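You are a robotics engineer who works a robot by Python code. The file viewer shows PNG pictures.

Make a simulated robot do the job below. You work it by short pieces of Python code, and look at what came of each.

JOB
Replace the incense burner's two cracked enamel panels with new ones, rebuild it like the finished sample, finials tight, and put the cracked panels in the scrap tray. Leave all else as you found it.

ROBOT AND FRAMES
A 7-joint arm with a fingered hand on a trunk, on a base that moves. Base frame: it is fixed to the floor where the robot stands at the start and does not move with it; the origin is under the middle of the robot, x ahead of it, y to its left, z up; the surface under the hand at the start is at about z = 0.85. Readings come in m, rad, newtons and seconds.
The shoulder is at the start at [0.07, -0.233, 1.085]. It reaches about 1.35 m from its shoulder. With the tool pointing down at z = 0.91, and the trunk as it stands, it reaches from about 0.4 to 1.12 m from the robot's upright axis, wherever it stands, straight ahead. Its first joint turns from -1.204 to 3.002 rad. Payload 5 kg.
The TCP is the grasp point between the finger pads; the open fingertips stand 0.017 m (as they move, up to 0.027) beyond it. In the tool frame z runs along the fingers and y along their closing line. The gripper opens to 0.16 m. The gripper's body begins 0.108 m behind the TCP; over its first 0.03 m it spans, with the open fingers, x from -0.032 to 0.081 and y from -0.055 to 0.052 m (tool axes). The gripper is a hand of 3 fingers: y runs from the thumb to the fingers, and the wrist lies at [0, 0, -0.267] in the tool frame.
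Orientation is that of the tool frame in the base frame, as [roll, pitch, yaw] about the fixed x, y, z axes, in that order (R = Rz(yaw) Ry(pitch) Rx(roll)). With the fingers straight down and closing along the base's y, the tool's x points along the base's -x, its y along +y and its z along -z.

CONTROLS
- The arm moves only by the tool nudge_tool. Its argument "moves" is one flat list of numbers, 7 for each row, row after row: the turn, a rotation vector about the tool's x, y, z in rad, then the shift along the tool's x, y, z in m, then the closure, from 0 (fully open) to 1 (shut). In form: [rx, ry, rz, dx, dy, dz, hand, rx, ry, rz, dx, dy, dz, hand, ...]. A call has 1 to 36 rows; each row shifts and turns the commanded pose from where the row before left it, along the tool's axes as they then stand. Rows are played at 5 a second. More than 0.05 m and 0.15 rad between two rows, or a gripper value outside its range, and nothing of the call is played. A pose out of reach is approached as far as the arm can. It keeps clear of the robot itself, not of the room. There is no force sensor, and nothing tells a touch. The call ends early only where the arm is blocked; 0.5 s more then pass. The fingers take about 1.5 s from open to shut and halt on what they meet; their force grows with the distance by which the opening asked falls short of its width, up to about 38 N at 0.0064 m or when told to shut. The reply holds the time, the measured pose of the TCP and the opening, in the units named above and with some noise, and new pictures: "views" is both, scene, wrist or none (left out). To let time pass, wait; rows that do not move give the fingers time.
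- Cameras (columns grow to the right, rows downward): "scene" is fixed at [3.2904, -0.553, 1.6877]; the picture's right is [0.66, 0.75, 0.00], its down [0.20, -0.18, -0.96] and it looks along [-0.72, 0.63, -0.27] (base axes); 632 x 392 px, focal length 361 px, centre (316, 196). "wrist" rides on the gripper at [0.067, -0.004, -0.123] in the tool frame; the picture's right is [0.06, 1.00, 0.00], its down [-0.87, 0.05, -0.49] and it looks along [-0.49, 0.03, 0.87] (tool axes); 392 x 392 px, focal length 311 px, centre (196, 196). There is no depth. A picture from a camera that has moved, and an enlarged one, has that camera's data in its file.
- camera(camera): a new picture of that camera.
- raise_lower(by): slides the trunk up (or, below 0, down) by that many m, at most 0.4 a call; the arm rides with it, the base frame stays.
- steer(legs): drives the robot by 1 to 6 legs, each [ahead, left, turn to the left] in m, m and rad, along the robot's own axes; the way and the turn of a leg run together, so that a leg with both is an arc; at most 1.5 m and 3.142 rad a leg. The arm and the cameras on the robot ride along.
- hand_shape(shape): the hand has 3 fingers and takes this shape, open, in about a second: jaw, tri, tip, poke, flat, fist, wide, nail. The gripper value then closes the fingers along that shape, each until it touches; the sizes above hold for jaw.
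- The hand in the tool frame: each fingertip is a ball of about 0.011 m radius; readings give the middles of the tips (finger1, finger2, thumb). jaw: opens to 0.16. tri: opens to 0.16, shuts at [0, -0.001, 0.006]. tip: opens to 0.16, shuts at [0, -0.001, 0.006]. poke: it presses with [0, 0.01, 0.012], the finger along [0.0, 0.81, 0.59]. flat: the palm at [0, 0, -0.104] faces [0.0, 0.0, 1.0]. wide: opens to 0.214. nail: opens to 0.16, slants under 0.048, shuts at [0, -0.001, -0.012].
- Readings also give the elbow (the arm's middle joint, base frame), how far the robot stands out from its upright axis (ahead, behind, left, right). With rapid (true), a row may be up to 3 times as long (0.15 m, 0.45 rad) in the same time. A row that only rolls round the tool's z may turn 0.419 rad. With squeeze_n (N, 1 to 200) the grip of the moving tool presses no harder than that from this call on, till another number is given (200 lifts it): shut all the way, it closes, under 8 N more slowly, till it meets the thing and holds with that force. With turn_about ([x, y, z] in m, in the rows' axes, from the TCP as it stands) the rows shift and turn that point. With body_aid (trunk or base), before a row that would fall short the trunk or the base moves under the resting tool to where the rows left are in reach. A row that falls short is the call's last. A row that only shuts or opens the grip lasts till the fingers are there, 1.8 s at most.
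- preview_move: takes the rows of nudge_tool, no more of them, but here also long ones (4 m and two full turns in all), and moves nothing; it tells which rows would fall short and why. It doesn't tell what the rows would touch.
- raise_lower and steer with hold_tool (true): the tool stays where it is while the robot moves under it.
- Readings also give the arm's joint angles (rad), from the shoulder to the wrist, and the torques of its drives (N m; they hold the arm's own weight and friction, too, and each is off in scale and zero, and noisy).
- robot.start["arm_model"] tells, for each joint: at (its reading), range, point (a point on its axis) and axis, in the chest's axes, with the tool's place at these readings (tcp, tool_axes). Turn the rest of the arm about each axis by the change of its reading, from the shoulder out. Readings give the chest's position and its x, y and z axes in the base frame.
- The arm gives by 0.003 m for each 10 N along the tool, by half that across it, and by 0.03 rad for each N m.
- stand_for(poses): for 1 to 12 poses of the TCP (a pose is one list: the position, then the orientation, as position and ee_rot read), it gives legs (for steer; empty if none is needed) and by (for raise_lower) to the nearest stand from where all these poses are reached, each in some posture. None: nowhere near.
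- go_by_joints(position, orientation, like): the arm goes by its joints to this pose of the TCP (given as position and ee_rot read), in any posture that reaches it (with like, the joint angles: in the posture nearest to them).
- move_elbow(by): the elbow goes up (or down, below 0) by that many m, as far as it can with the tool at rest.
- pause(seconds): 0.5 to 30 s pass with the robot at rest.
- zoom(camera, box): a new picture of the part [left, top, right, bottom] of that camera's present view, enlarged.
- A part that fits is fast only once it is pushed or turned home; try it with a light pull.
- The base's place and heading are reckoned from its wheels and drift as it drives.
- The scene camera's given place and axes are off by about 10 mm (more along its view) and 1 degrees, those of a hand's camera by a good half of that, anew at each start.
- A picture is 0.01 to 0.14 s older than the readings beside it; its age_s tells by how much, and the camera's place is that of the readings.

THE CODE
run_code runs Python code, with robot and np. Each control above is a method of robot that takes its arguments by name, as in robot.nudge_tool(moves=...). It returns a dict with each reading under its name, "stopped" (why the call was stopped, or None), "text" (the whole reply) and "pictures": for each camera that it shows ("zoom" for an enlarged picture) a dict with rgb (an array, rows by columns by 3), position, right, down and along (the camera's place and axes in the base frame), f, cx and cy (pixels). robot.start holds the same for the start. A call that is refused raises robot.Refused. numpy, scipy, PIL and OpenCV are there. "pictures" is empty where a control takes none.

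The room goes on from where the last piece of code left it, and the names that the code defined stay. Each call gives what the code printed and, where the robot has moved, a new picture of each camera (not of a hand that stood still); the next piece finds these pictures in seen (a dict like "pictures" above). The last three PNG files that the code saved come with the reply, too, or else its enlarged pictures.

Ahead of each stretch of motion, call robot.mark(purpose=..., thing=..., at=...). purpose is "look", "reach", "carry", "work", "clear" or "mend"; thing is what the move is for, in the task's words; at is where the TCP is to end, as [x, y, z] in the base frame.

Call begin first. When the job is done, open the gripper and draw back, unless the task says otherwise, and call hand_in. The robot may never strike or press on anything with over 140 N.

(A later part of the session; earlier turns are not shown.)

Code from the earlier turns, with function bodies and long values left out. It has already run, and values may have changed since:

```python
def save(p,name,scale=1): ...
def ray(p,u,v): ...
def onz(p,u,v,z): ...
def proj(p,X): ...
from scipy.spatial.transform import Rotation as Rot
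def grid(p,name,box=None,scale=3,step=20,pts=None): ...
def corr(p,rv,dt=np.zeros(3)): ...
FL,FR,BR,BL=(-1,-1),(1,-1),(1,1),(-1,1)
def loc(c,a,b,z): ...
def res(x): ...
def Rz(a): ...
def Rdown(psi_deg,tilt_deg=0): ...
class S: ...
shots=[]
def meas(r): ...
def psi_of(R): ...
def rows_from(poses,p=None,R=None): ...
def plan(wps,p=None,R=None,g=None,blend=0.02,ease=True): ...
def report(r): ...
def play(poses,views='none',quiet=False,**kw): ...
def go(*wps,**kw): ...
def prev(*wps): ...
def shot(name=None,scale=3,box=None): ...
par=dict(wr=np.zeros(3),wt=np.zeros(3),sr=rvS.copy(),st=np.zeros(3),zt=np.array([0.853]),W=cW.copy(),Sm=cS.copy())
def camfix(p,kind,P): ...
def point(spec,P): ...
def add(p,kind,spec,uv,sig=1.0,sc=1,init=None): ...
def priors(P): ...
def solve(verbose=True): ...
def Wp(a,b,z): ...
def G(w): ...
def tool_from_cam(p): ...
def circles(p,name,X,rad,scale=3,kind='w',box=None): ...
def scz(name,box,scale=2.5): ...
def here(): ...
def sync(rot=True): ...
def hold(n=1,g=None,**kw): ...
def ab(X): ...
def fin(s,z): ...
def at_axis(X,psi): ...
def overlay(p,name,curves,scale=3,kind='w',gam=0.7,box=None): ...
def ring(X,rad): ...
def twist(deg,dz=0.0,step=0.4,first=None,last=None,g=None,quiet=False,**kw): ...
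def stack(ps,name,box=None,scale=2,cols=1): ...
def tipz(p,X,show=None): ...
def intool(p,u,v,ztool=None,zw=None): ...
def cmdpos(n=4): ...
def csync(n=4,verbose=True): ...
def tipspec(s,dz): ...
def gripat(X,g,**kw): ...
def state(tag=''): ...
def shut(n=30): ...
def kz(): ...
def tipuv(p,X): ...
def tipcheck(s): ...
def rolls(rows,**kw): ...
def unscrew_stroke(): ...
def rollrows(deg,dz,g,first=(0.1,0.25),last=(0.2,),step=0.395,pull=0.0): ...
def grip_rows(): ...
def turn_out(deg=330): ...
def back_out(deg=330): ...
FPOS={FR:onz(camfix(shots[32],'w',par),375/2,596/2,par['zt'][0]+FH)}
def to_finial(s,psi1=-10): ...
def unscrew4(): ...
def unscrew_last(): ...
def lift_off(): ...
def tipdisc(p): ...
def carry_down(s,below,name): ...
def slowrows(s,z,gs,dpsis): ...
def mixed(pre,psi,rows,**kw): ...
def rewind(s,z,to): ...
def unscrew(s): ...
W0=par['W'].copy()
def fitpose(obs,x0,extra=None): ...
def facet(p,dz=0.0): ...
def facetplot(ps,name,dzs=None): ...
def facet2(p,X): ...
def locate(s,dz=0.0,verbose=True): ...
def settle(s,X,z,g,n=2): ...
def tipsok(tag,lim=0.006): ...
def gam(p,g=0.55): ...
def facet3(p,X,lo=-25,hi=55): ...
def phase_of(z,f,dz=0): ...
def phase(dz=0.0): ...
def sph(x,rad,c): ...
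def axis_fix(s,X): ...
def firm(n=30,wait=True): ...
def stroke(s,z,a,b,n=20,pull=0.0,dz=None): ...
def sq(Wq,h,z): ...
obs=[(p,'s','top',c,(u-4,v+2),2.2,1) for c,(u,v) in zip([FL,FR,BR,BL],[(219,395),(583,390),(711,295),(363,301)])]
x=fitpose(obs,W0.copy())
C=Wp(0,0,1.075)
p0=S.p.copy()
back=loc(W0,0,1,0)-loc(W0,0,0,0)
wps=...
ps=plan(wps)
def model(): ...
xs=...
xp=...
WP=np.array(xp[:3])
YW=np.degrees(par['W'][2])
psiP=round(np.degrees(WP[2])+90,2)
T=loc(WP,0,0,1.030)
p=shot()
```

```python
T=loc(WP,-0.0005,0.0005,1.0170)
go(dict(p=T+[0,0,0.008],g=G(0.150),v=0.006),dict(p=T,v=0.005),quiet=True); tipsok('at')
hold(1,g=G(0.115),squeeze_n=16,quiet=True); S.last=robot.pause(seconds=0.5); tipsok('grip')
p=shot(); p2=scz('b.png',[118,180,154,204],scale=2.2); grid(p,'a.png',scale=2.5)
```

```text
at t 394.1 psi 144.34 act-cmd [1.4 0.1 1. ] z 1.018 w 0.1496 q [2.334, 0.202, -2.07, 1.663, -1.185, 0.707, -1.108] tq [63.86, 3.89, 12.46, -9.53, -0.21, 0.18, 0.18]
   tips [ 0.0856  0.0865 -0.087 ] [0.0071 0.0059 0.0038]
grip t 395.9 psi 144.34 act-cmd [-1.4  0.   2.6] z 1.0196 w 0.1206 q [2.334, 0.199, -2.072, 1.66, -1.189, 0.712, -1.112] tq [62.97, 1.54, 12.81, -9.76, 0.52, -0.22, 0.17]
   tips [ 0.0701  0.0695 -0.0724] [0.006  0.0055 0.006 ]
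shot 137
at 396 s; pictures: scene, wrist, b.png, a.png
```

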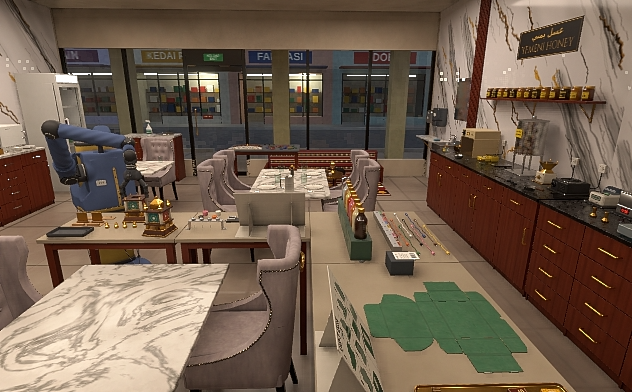

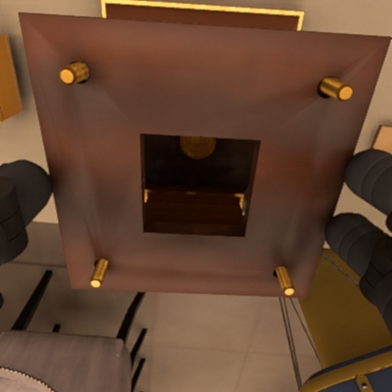

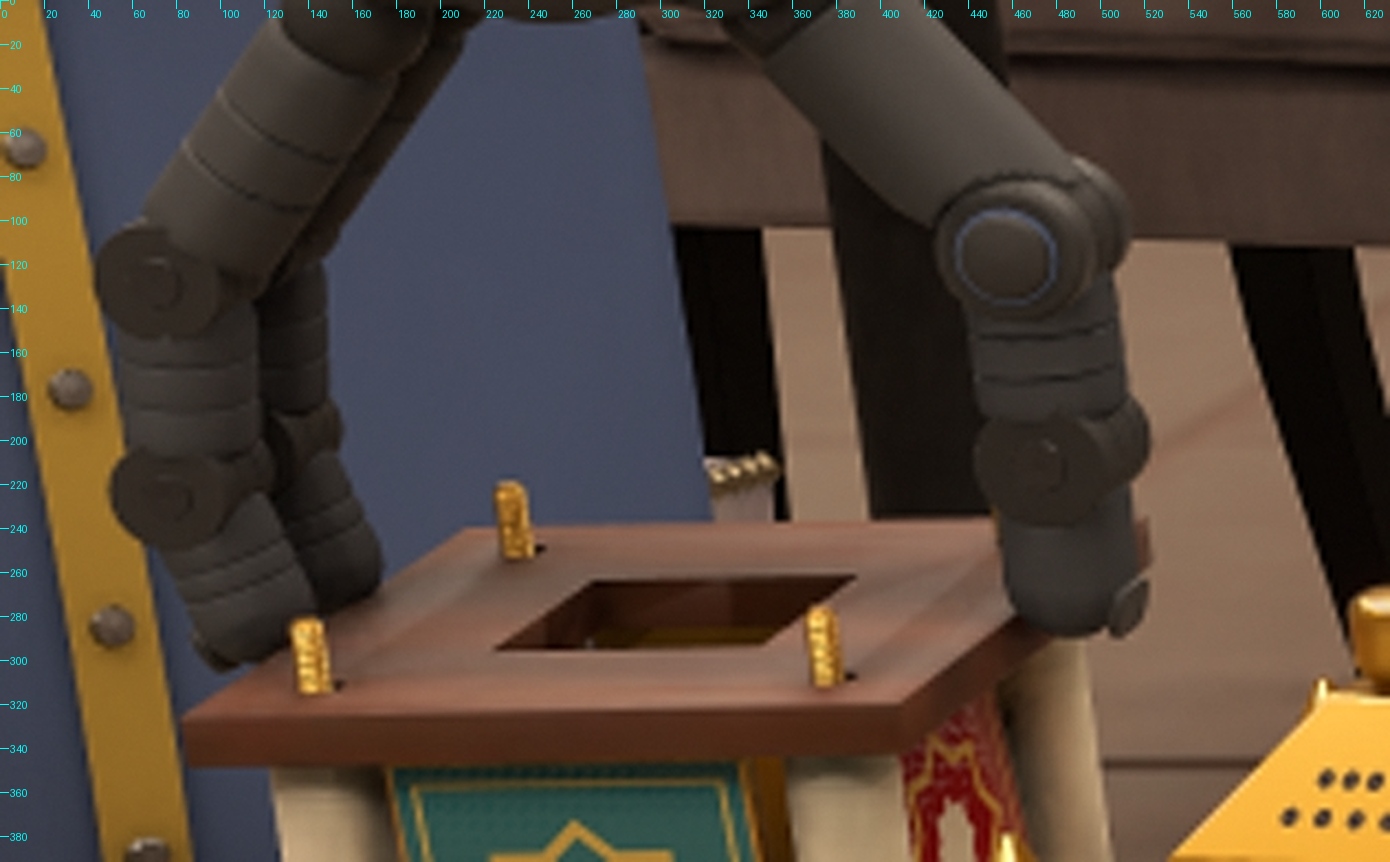

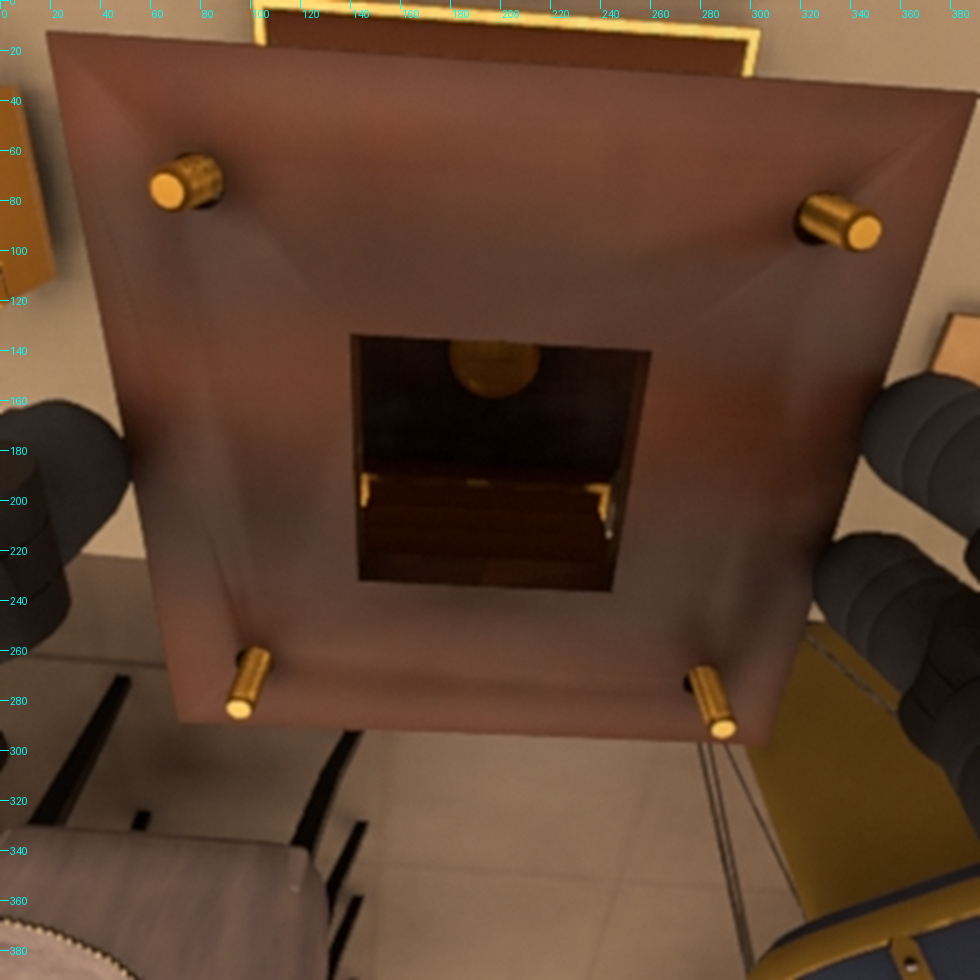

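```python
T=T+[0,0,-0.0035]
play([(S.p,S.R,G(0.138)),(S.p+[0,0,-0.002],S.R,G(0.138)),(T,S.R,G(0.138))],quiet=True); tipsok('at')
hold(1,g=G(0.118),squeeze_n=16,quiet=True); S.last=robot.pause(seconds=0.5); tipsok('grip')
p=shot(); p2=scz('b.png',[118,180,154,204],scale=2.2)
```

```text
at t 398.0 psi 144.34 act-cmd [-1.3 -0.3  0.5] z 1.014 w 0.1369 q [2.328, 0.206, -2.07, 1.669, -1.182, 0.7, -1.105] tq [64.23, 3.34, 12.74, -9.41, -0.18, 0.11, 0.22]
   tips [ 0.0804  0.0798 -0.0812] [0.0072 0.0051 0.0051]
grip t 399.6 psi 144.34 act-cmd [-2.   0.   0.6] z 1.0141 w 0.1214 q [2.33, 0.208, -2.068, 1.67, -1.182, 0.7, -1.103] tq [63.07, 3.05, 13.1, -9.84, 0.38, -0.28, 0.26]
   tips [ 0.0708  0.0713 -0.0727] [0.0056 0.0063 0.0049]
shot 138
at 400 s; pictures: scene, wrist, b.png
```

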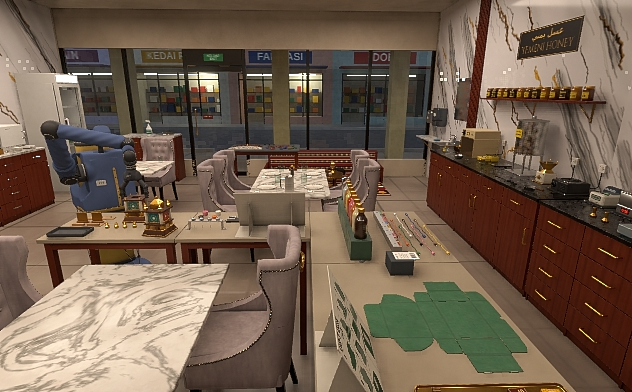

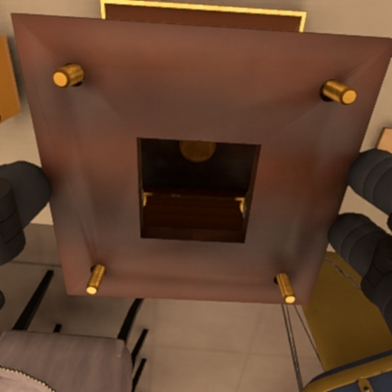

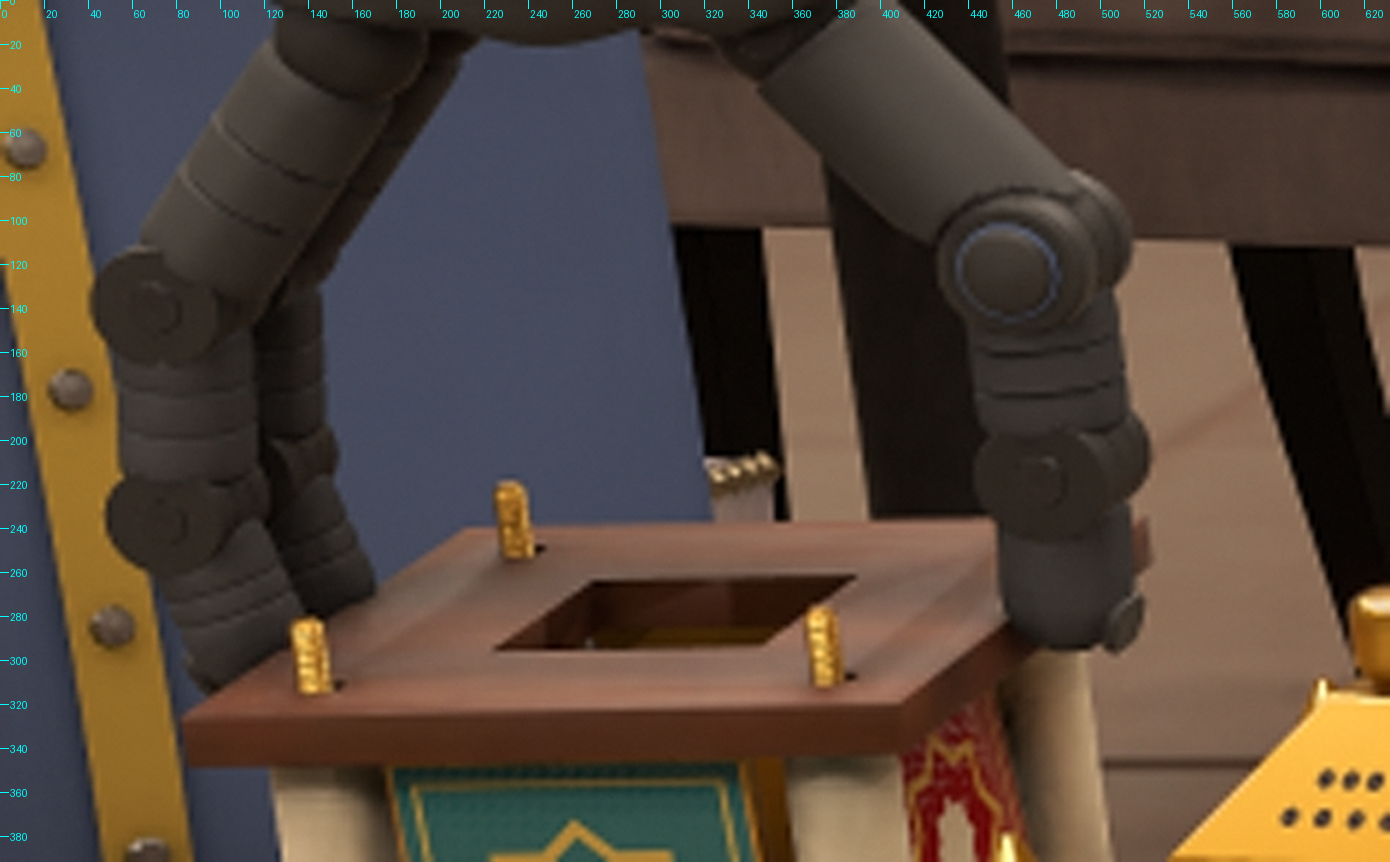

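```python
csync(2)
PLATE_GRIP=dict(p=S.p.copy(),act=here()[0],R=S.R.copy(),W=par['W'].copy(),WP=WP.copy(),shot=138)
PP=loc(W0,-0.02,-0.278,0)
robot.mark(purpose='carry',thing='top plate',at=list(PP+[0,0,0.868]))
go(dict(p=S.p+[0,0,0.008],v=0.003),quiet=True); tipsok('8mm')
p=shot(); p2=scz('b.png',[118,180,154,204],scale=2.2)
```

```text
csync [-0.3  0.1  0.1] [0.   0.   0.02] actual-cmd [-1.7 -0.1  0.5]
8mm t 400.9 psi 144.34 act-cmd [-3.  -2.6  1.1] z 1.0226 w 0.1166 q [2.337, 0.208, -2.066, 1.665, -1.189, 0.709, -1.11] tq [62.92, 0.87, 13.83, -10.81, 1.23, -0.74, 0.14]
   tips [ 0.0707  0.0692 -0.0647] [0.007  0.0069 0.0058]
shot 139
at 401 s; pictures: scene, wrist, b.png
```

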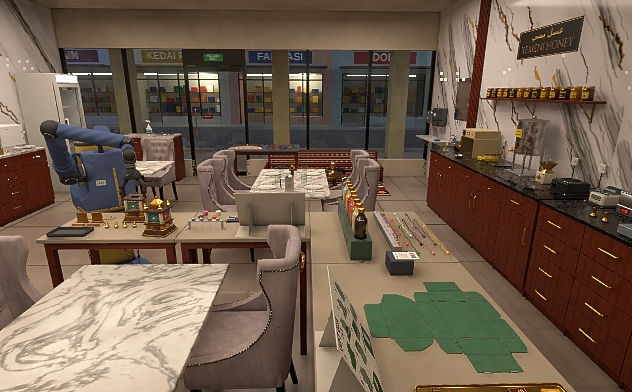

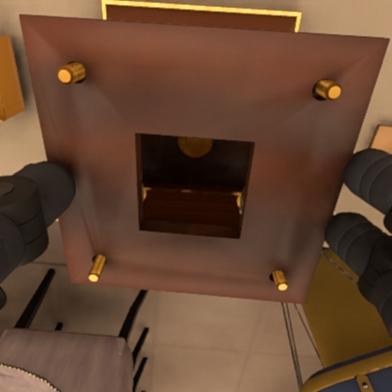

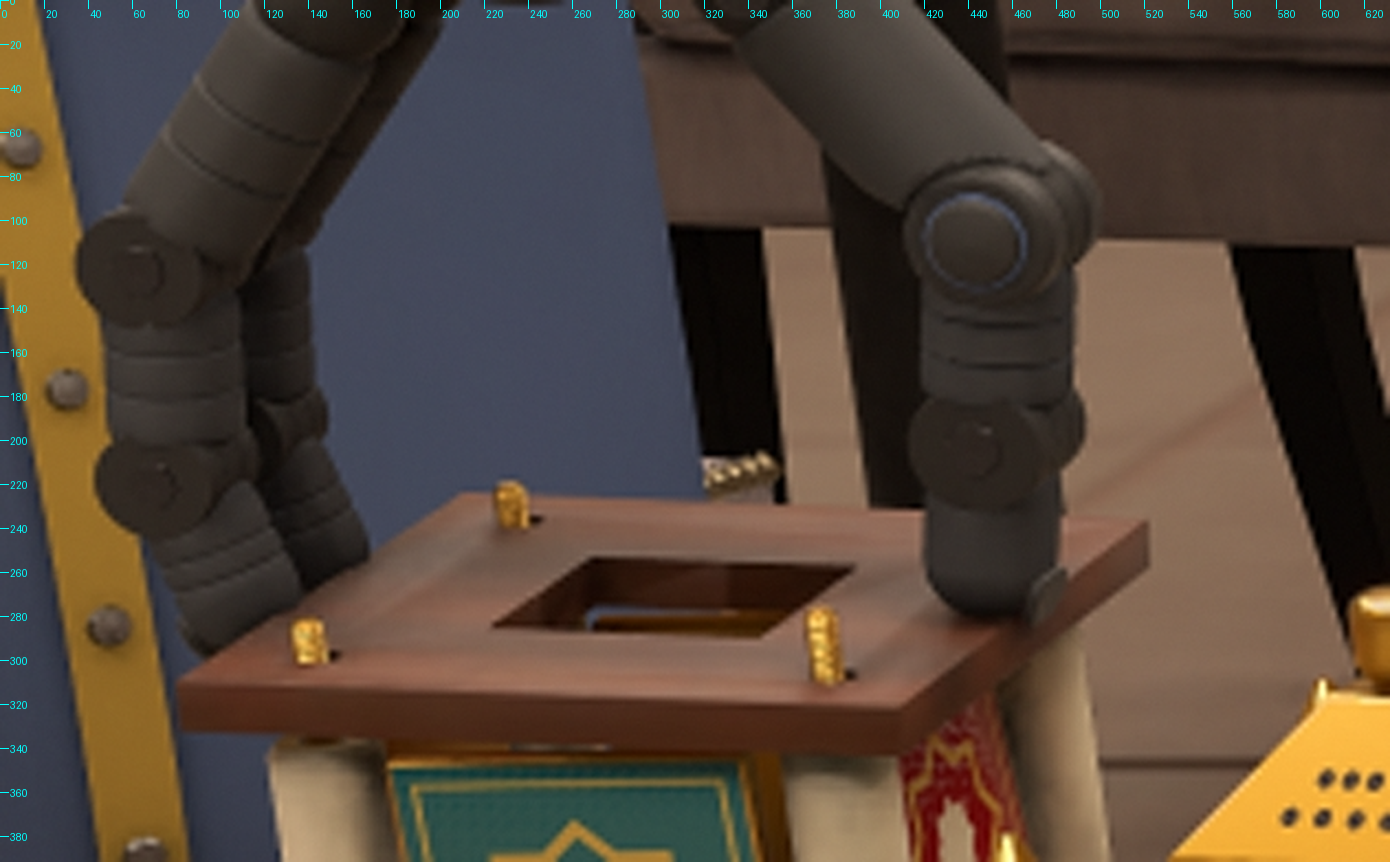

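```python
def Rx(a): return Rot.from_euler('x',a).as_matrix()
robot.mark(purpose='mend',thing='top plate (grip anew)',at=list(loc(WP,0,0,1.0105)))
R0=Rdown(psiP); p0=S.p.copy(); TILT=np.radians(-2.3); RP=R0@Rx(TILT)
Tg=loc(WP,-0.0012,0.0003,1.0095)
play([(p0+[0,0,-0.0016],R0@Rx(0.025),S.g),(p0+[0,0,-0.0032],R0@Rx(0.05),S.g),(p0+[0,0,-0.002],R0@Rx(0.05),G(0.146)),(p0+[0,0,-0.002],R0@Rx(0.03),G(0.146))],quiet=True); tipsok('open')
p2=scz('a.png',[118,180,154,204],scale=1.8)
```

```text
open t 402.2 psi 144.34 act-cmd [ 0.2 -0.9 -0.7] z 1.0189 w 0.1459 q [2.33, 0.225, -2.056, 1.681, -1.171, 0.686, -1.093] tq [63.79, 3.86, 12.83, -9.03, -0.22, 0.21, 0.15]
   tips [ 0.0837  0.0844 -0.0852] [0.0059 0.0059 0.0054]
at 402 s; pictures: scene, wrist, a.png
```

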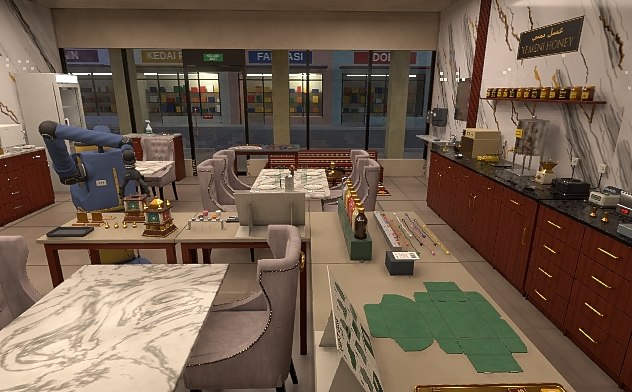

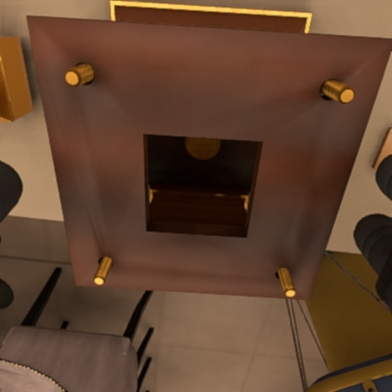

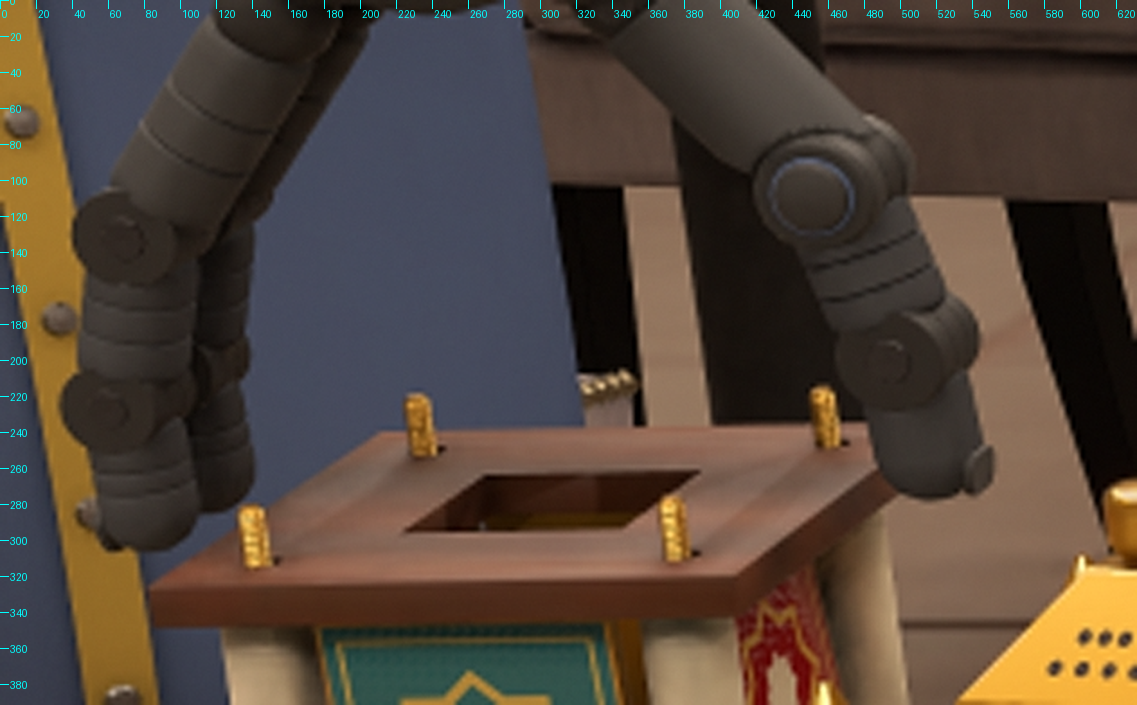

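```python
go(dict(p=Tg,R=RP,v=0.004,w=0.03),quiet=True)
hold(1,g=G(0.118),squeeze_n=14,quiet=True); S.last=robot.pause(seconds=0.5); tipsok('grip')
pa=shot(); p1=robot.zoom(camera='scene',box=[118,180,154,204])['pictures']['zoom']
csync(2)
PLATE_GRIP=dict(p=S.p.copy(),act=here()[0],R=S.R.copy(),W=par['W'].copy(),WP=WP.copy(),shot=len(shots)-1)
robot.mark(purpose='carry',thing='top plate',at=list(loc(W0,-0.02,-0.30,0.863)))
go(dict(p=S.p+[0,0,0.006],v=0.003),quiet=True); tipsok('6mm')
pb=shot(); p2=robot.zoom(camera='scene',box=[118,180,154,204])['pictures']['zoom']
stack([p1,p2],'a.png',scale=1.8)
```

```text
grip t 405.2 psi 144.34 act-cmd [ 0.9 -1.7 -0.4] z 1.0091 w 0.1237 q [2.323, 0.178, -2.084, 1.642, -1.208, 0.728, -1.129] tq [65.45, 3.18, 13.98, -10.94, 0.74, -0.37, 0.16]
   tips [ 0.0707  0.0718 -0.0739] [0.0063 0.0057 0.006 ]
shot 140
csync [ 0.1 -0.1 -0.4] [-0.01  0.    0.  ] actual-cmd [ 0.8 -1.6  0. ]
6mm t 405.9 psi 144.34 act-cmd [ 0.1 -2.  -0.1] z 1.015 w 0.1233 q [2.33, 0.178, -2.084, 1.639, -1.213, 0.735, -1.136] tq [67.72, 3.09, 14.05, -10.99, 0.53, -0.06, 0.12]
   tips [ 0.0707  0.0713 -0.0739] [0.0063 0.0062 0.006 ]
shot 141
at 406 s; pictures: scene, wrist, a.png
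```

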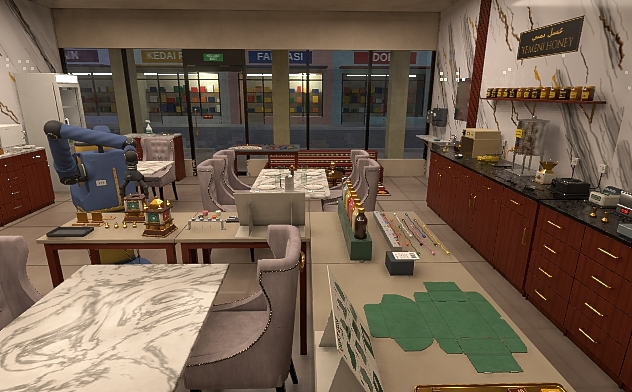

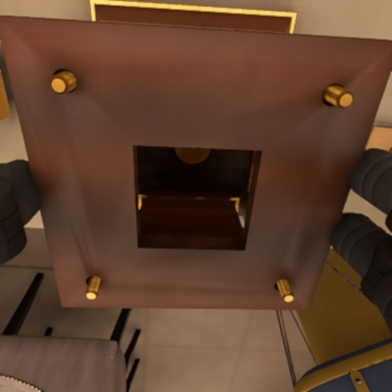

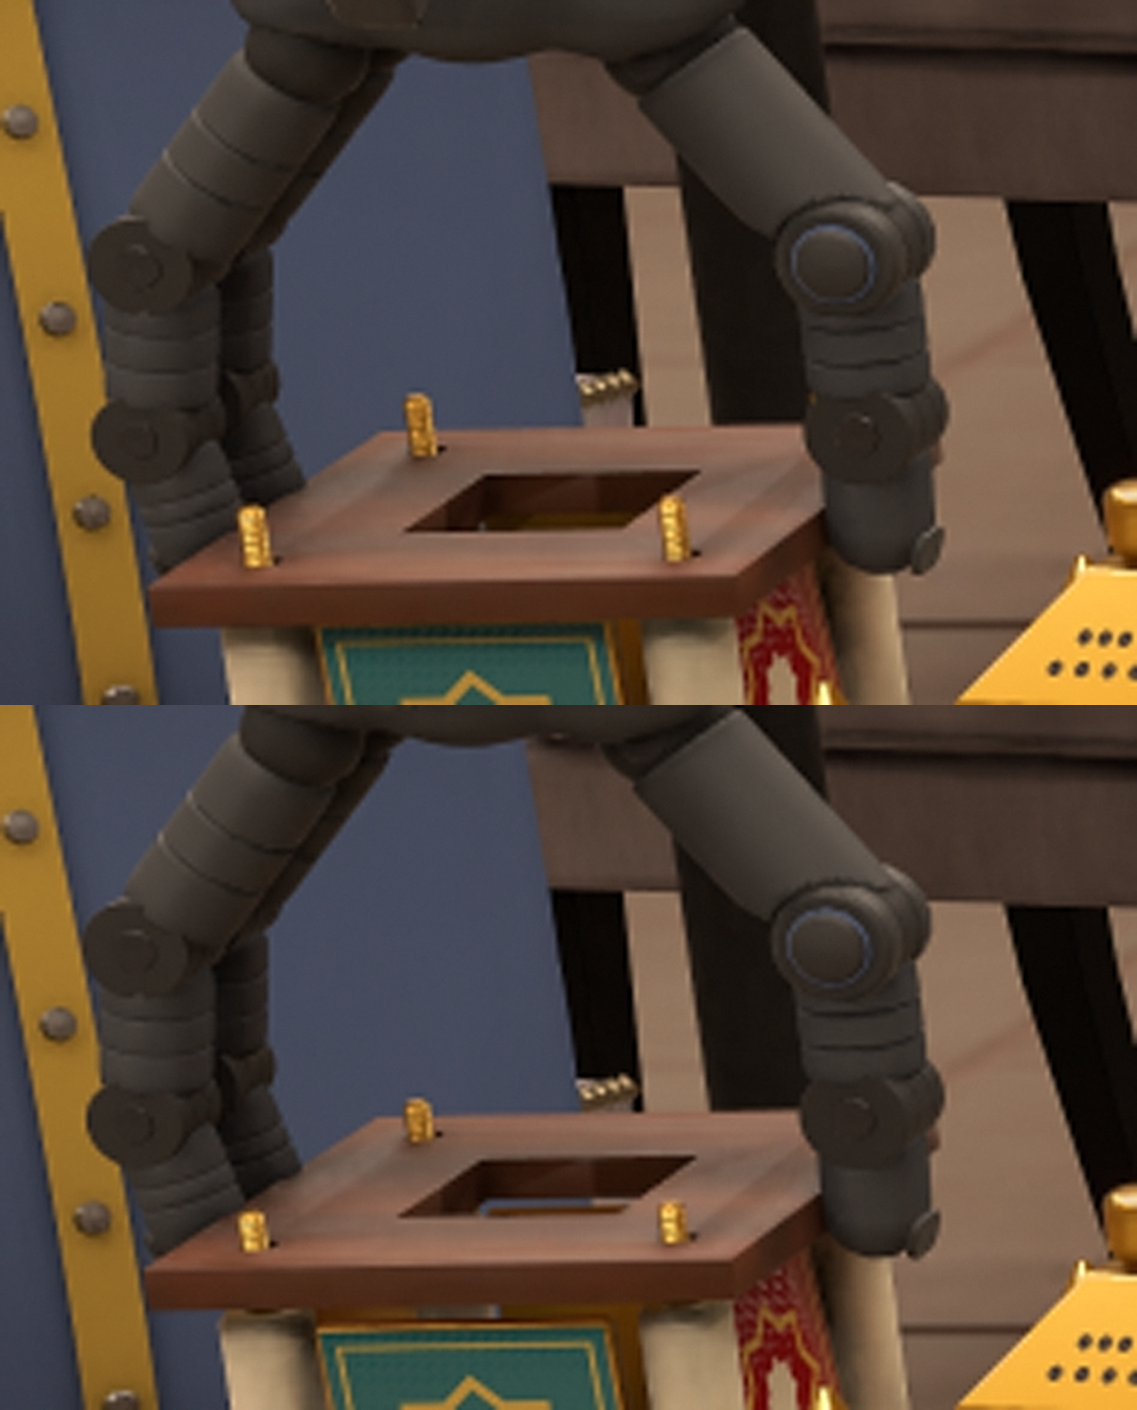

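```python
def ab0(X):
    d=np.array(X)[:2]-W0[:2]; c,s=np.cos(W0[2]),np.sin(W0[2]); return np.array([c*d[0]+s*d[1],-s*d[0]+c*d[1],X[2]])
p=robot.zoom(camera='scene',box=[88,212,152,250])['pictures']['zoom']; pe=p
cv=[ring([*FPOS[s][:2],0.8515],0.0132) for s in FPOS]+[[loc(W0,-0.3,b,0.8515),loc(W0,0.3,b,0.8515)] for b in (-0.34,-0.36,-0.38)]
overlay(p,'a.png',cv,scale=2.4,kind='s',gam=0.9)
grid(shots[124],'b.png',box=[260,320,392,392],scale=7,step=10)
```

```text
at 406 s; pictures: a.png, b.png
```

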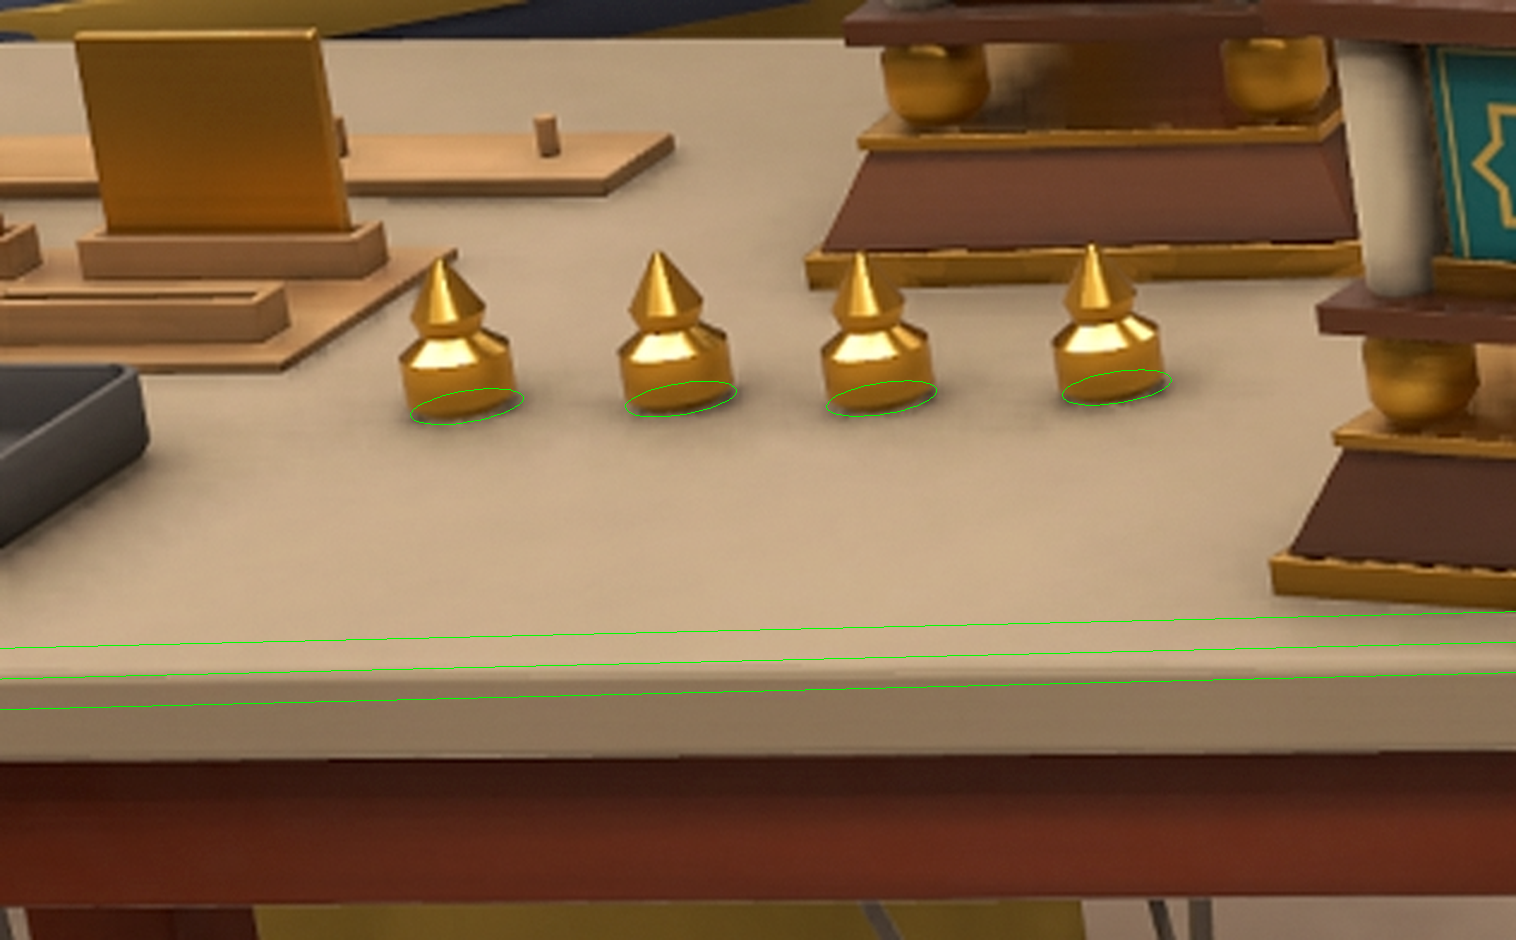

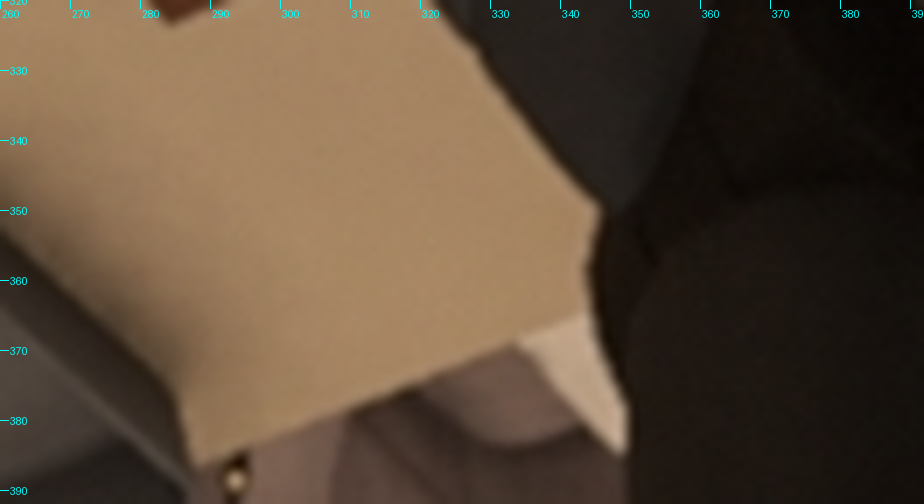

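```python
c=camfix(shots[124],'w',par); E=[onz(c,288,386.5,0.850),onz(c,343,365,0.850)]; print([ab0(e).round(4) for e in E])
c=camfix(pe,'s',par); Es=[onz(c,(u+5)/2.4,(v+4)/2.4,0.850) for u,v in [(100,680),(750,676),(1400,672)]]; print([ab0(e).round(4) for e in Es])
d=Es[2]-Es[0]; print('edge yaw',np.degrees(np.arctan2(d[1],d[0])))
for u,v in [(1272,591),(150,440),(0,546)]: print(ab0(onz(c,(u+5)/2.4,(v+4)/2.4,0.8515)).round(3))
print({s:ab0(FPOS[s]).round(3) for s in FPOS})
```

```text
[array([-0.2002, -0.3531,  0.85  ]), array([-0.1049, -0.3577,  0.85  ])]
[array([-0.1154, -0.3611,  0.85  ]), array([ 0.0431, -0.3688,  0.85  ]), array([ 0.2022, -0.3766,  0.85  ])]
edge yaw 51.00098939278516
[ 0.152 -0.325  0.852]
[-0.184 -0.198  0.852]
[-0.184 -0.273  0.852]
{(1, -1): array([ 0.053, -0.172,  0.894]), (-1, -1): array([-0.007, -0.177,  0.894]), (1, 1): array([-0.06 , -0.173,  0.894]), (-1, 1): array([-0.115, -0.176,  0.894])}
at 406 s; pictures: none, as the robot has not moved
```

```python
PP=loc(W0,-0.02,-0.304,0); psiK=51.0; RK=Rdown(psiK)@Rx(np.radians(-3.2))
p0=S.p.copy()
wps=[dict(p=p0+[0,0,0.022],v=0.006,b=0.004),dict(p=[p0[0],p0[1],1.065],v=0.016,b=0.015),dict(p=PP+[0,0,1.03],R=Rdown(psiK+12)@Rx(TILT),v=0.028,w=0.12,b=0.06),dict(p=PP+[0,0,0.90],R=RK,v=0.028),dict(p=PP+[0,0,0.875],v=0.012)]
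ps=plan(wps); print(len(ps),robot.preview_move(moves=rows_from(ps[:36]))['text'][:100])
print(min(q[2] for q,R,g in ps[6:] if np.linalg.norm(ab(q)[:2])<0.17))
play(ps); S.psi=psiK; tipsok('above')
p=shot(); overlay(p,'a.png',[[loc(W0,-0.2,-0.355,0.85),loc(W0,0.2,-0.375,0.85)]],scale=2.5)
p2=scz('b.png',[92,208,140,244],scale=2.0)
```

```text
25 every row is in reach
fingertips at the last pose, as now bent (base frame): [[0.896, -0.124, 0.873]
1.0470342354185451
t 411.5 stopped None pos [ 0.9615 -0.1568  0.8751] err mm [0.9 1.1 0.1] roterr [-0.12  0.22 -0.03] psi 51.0 w 0.1222 q [2.039, 0.251, -2.272, 1.14, -1.241, 0.695, -0.056]
above t 411.5 psi 51.0 act-cmd [0.7 1.9 0.5] z 0.8755 w 0.1222 q [2.039, 0.251, -2.272, 1.14, -1.241, 0.695, -0.056] tq [83.88, -1.89, 11.82, -9.31, -0.16, 0.32, 0.15]
   tips [ 0.0707  0.0713 -0.0751] [0.0063 0.0062 0.0059]
shot 142
at 412 s; pictures: scene, wrist, a.png, b.png
```

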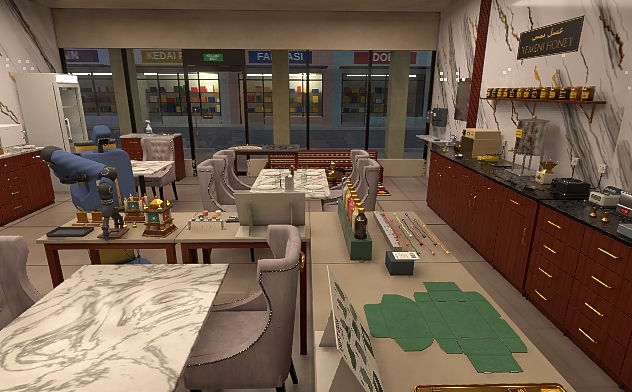

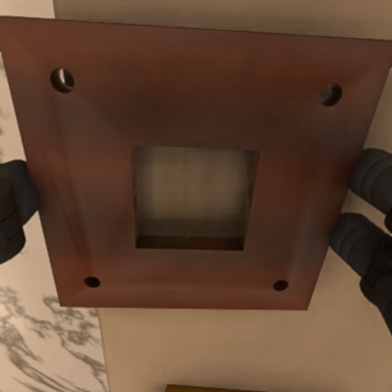

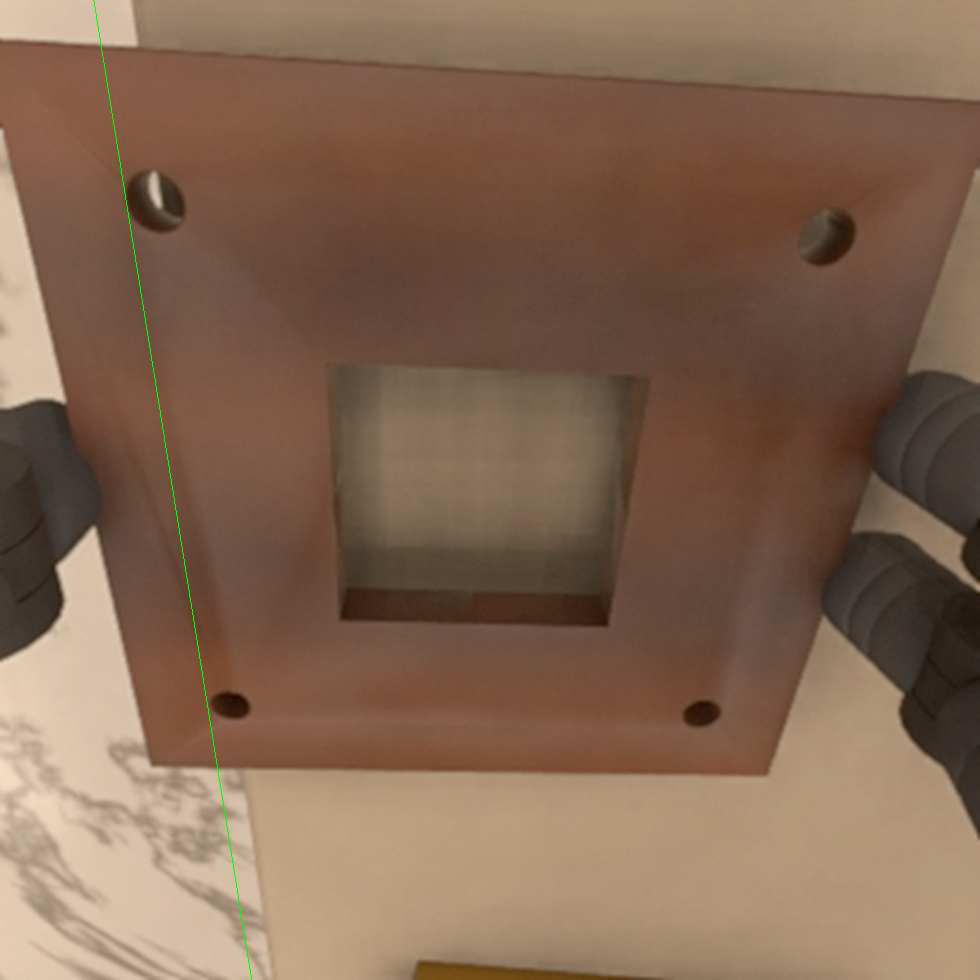

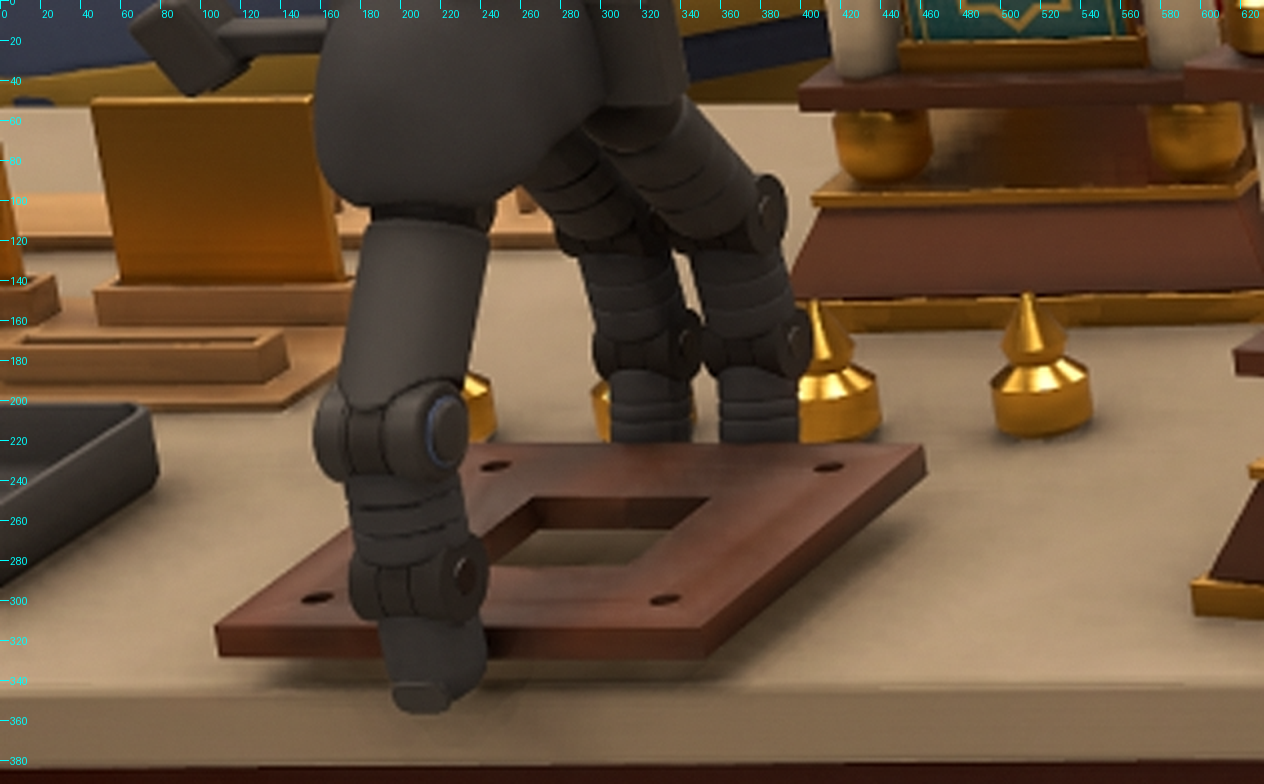

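```python
go(dict(p=PP+[0,0,0.8665],v=0.005),dict(p=PP+[0,0,0.8632],v=0.002),quiet=True); tipsok('down')
p1=robot.zoom(camera='scene',box=[92,208,140,244])['pictures']['zoom']; pa=shot()
PLATE_PARK=dict(p=S.p.copy(),R=S.R.copy(),act=here()[0])
robot.mark(purpose='clear',thing='top plate',at=list(S.p+[0,0,0.06]))
play([(S.p,S.R,G(0.130)),(S.p+[0,0,0.0005],S.R,G(0.144))],quiet=True); tipsok('open')
p2=robot.zoom(camera='scene',box=[92,208,140,244])['pictures']['zoom']; pb=shot()
stack([p1,p2],'a.png',scale=1.8)
p3=scz('b.png',[122,184,154,208],scale=2.2)
```

```text
down t 412.8 psi 51.0 act-cmd [-0.5  0.4 -0.2] z 0.863 w 0.122 q [2.028, 0.258, -2.267, 1.15, -1.232, 0.679, -0.047] tq [83.31, -1.95, 12.39, -9.01, -0.2, 0.42, 0.15]
   tips [ 0.0707  0.0713 -0.0751] [0.0063 0.0062 0.0059]
shot 143
open t 414.4 psi 51.0 act-cmd [ 0.6 -0.4  2.1] z 0.8658 w 0.1426 q [2.028, 0.258, -2.269, 1.147, -1.234, 0.682, -0.051] tq [82.18, -3.25, 11.71, -8.66, -0.22, 0.28, 0.19]
   tips [ 0.0827  0.0822 -0.0841] [0.0061 0.0057 0.005 ]
shot 144
at 414 s; pictures: scene, wrist, a.png, b.png
```

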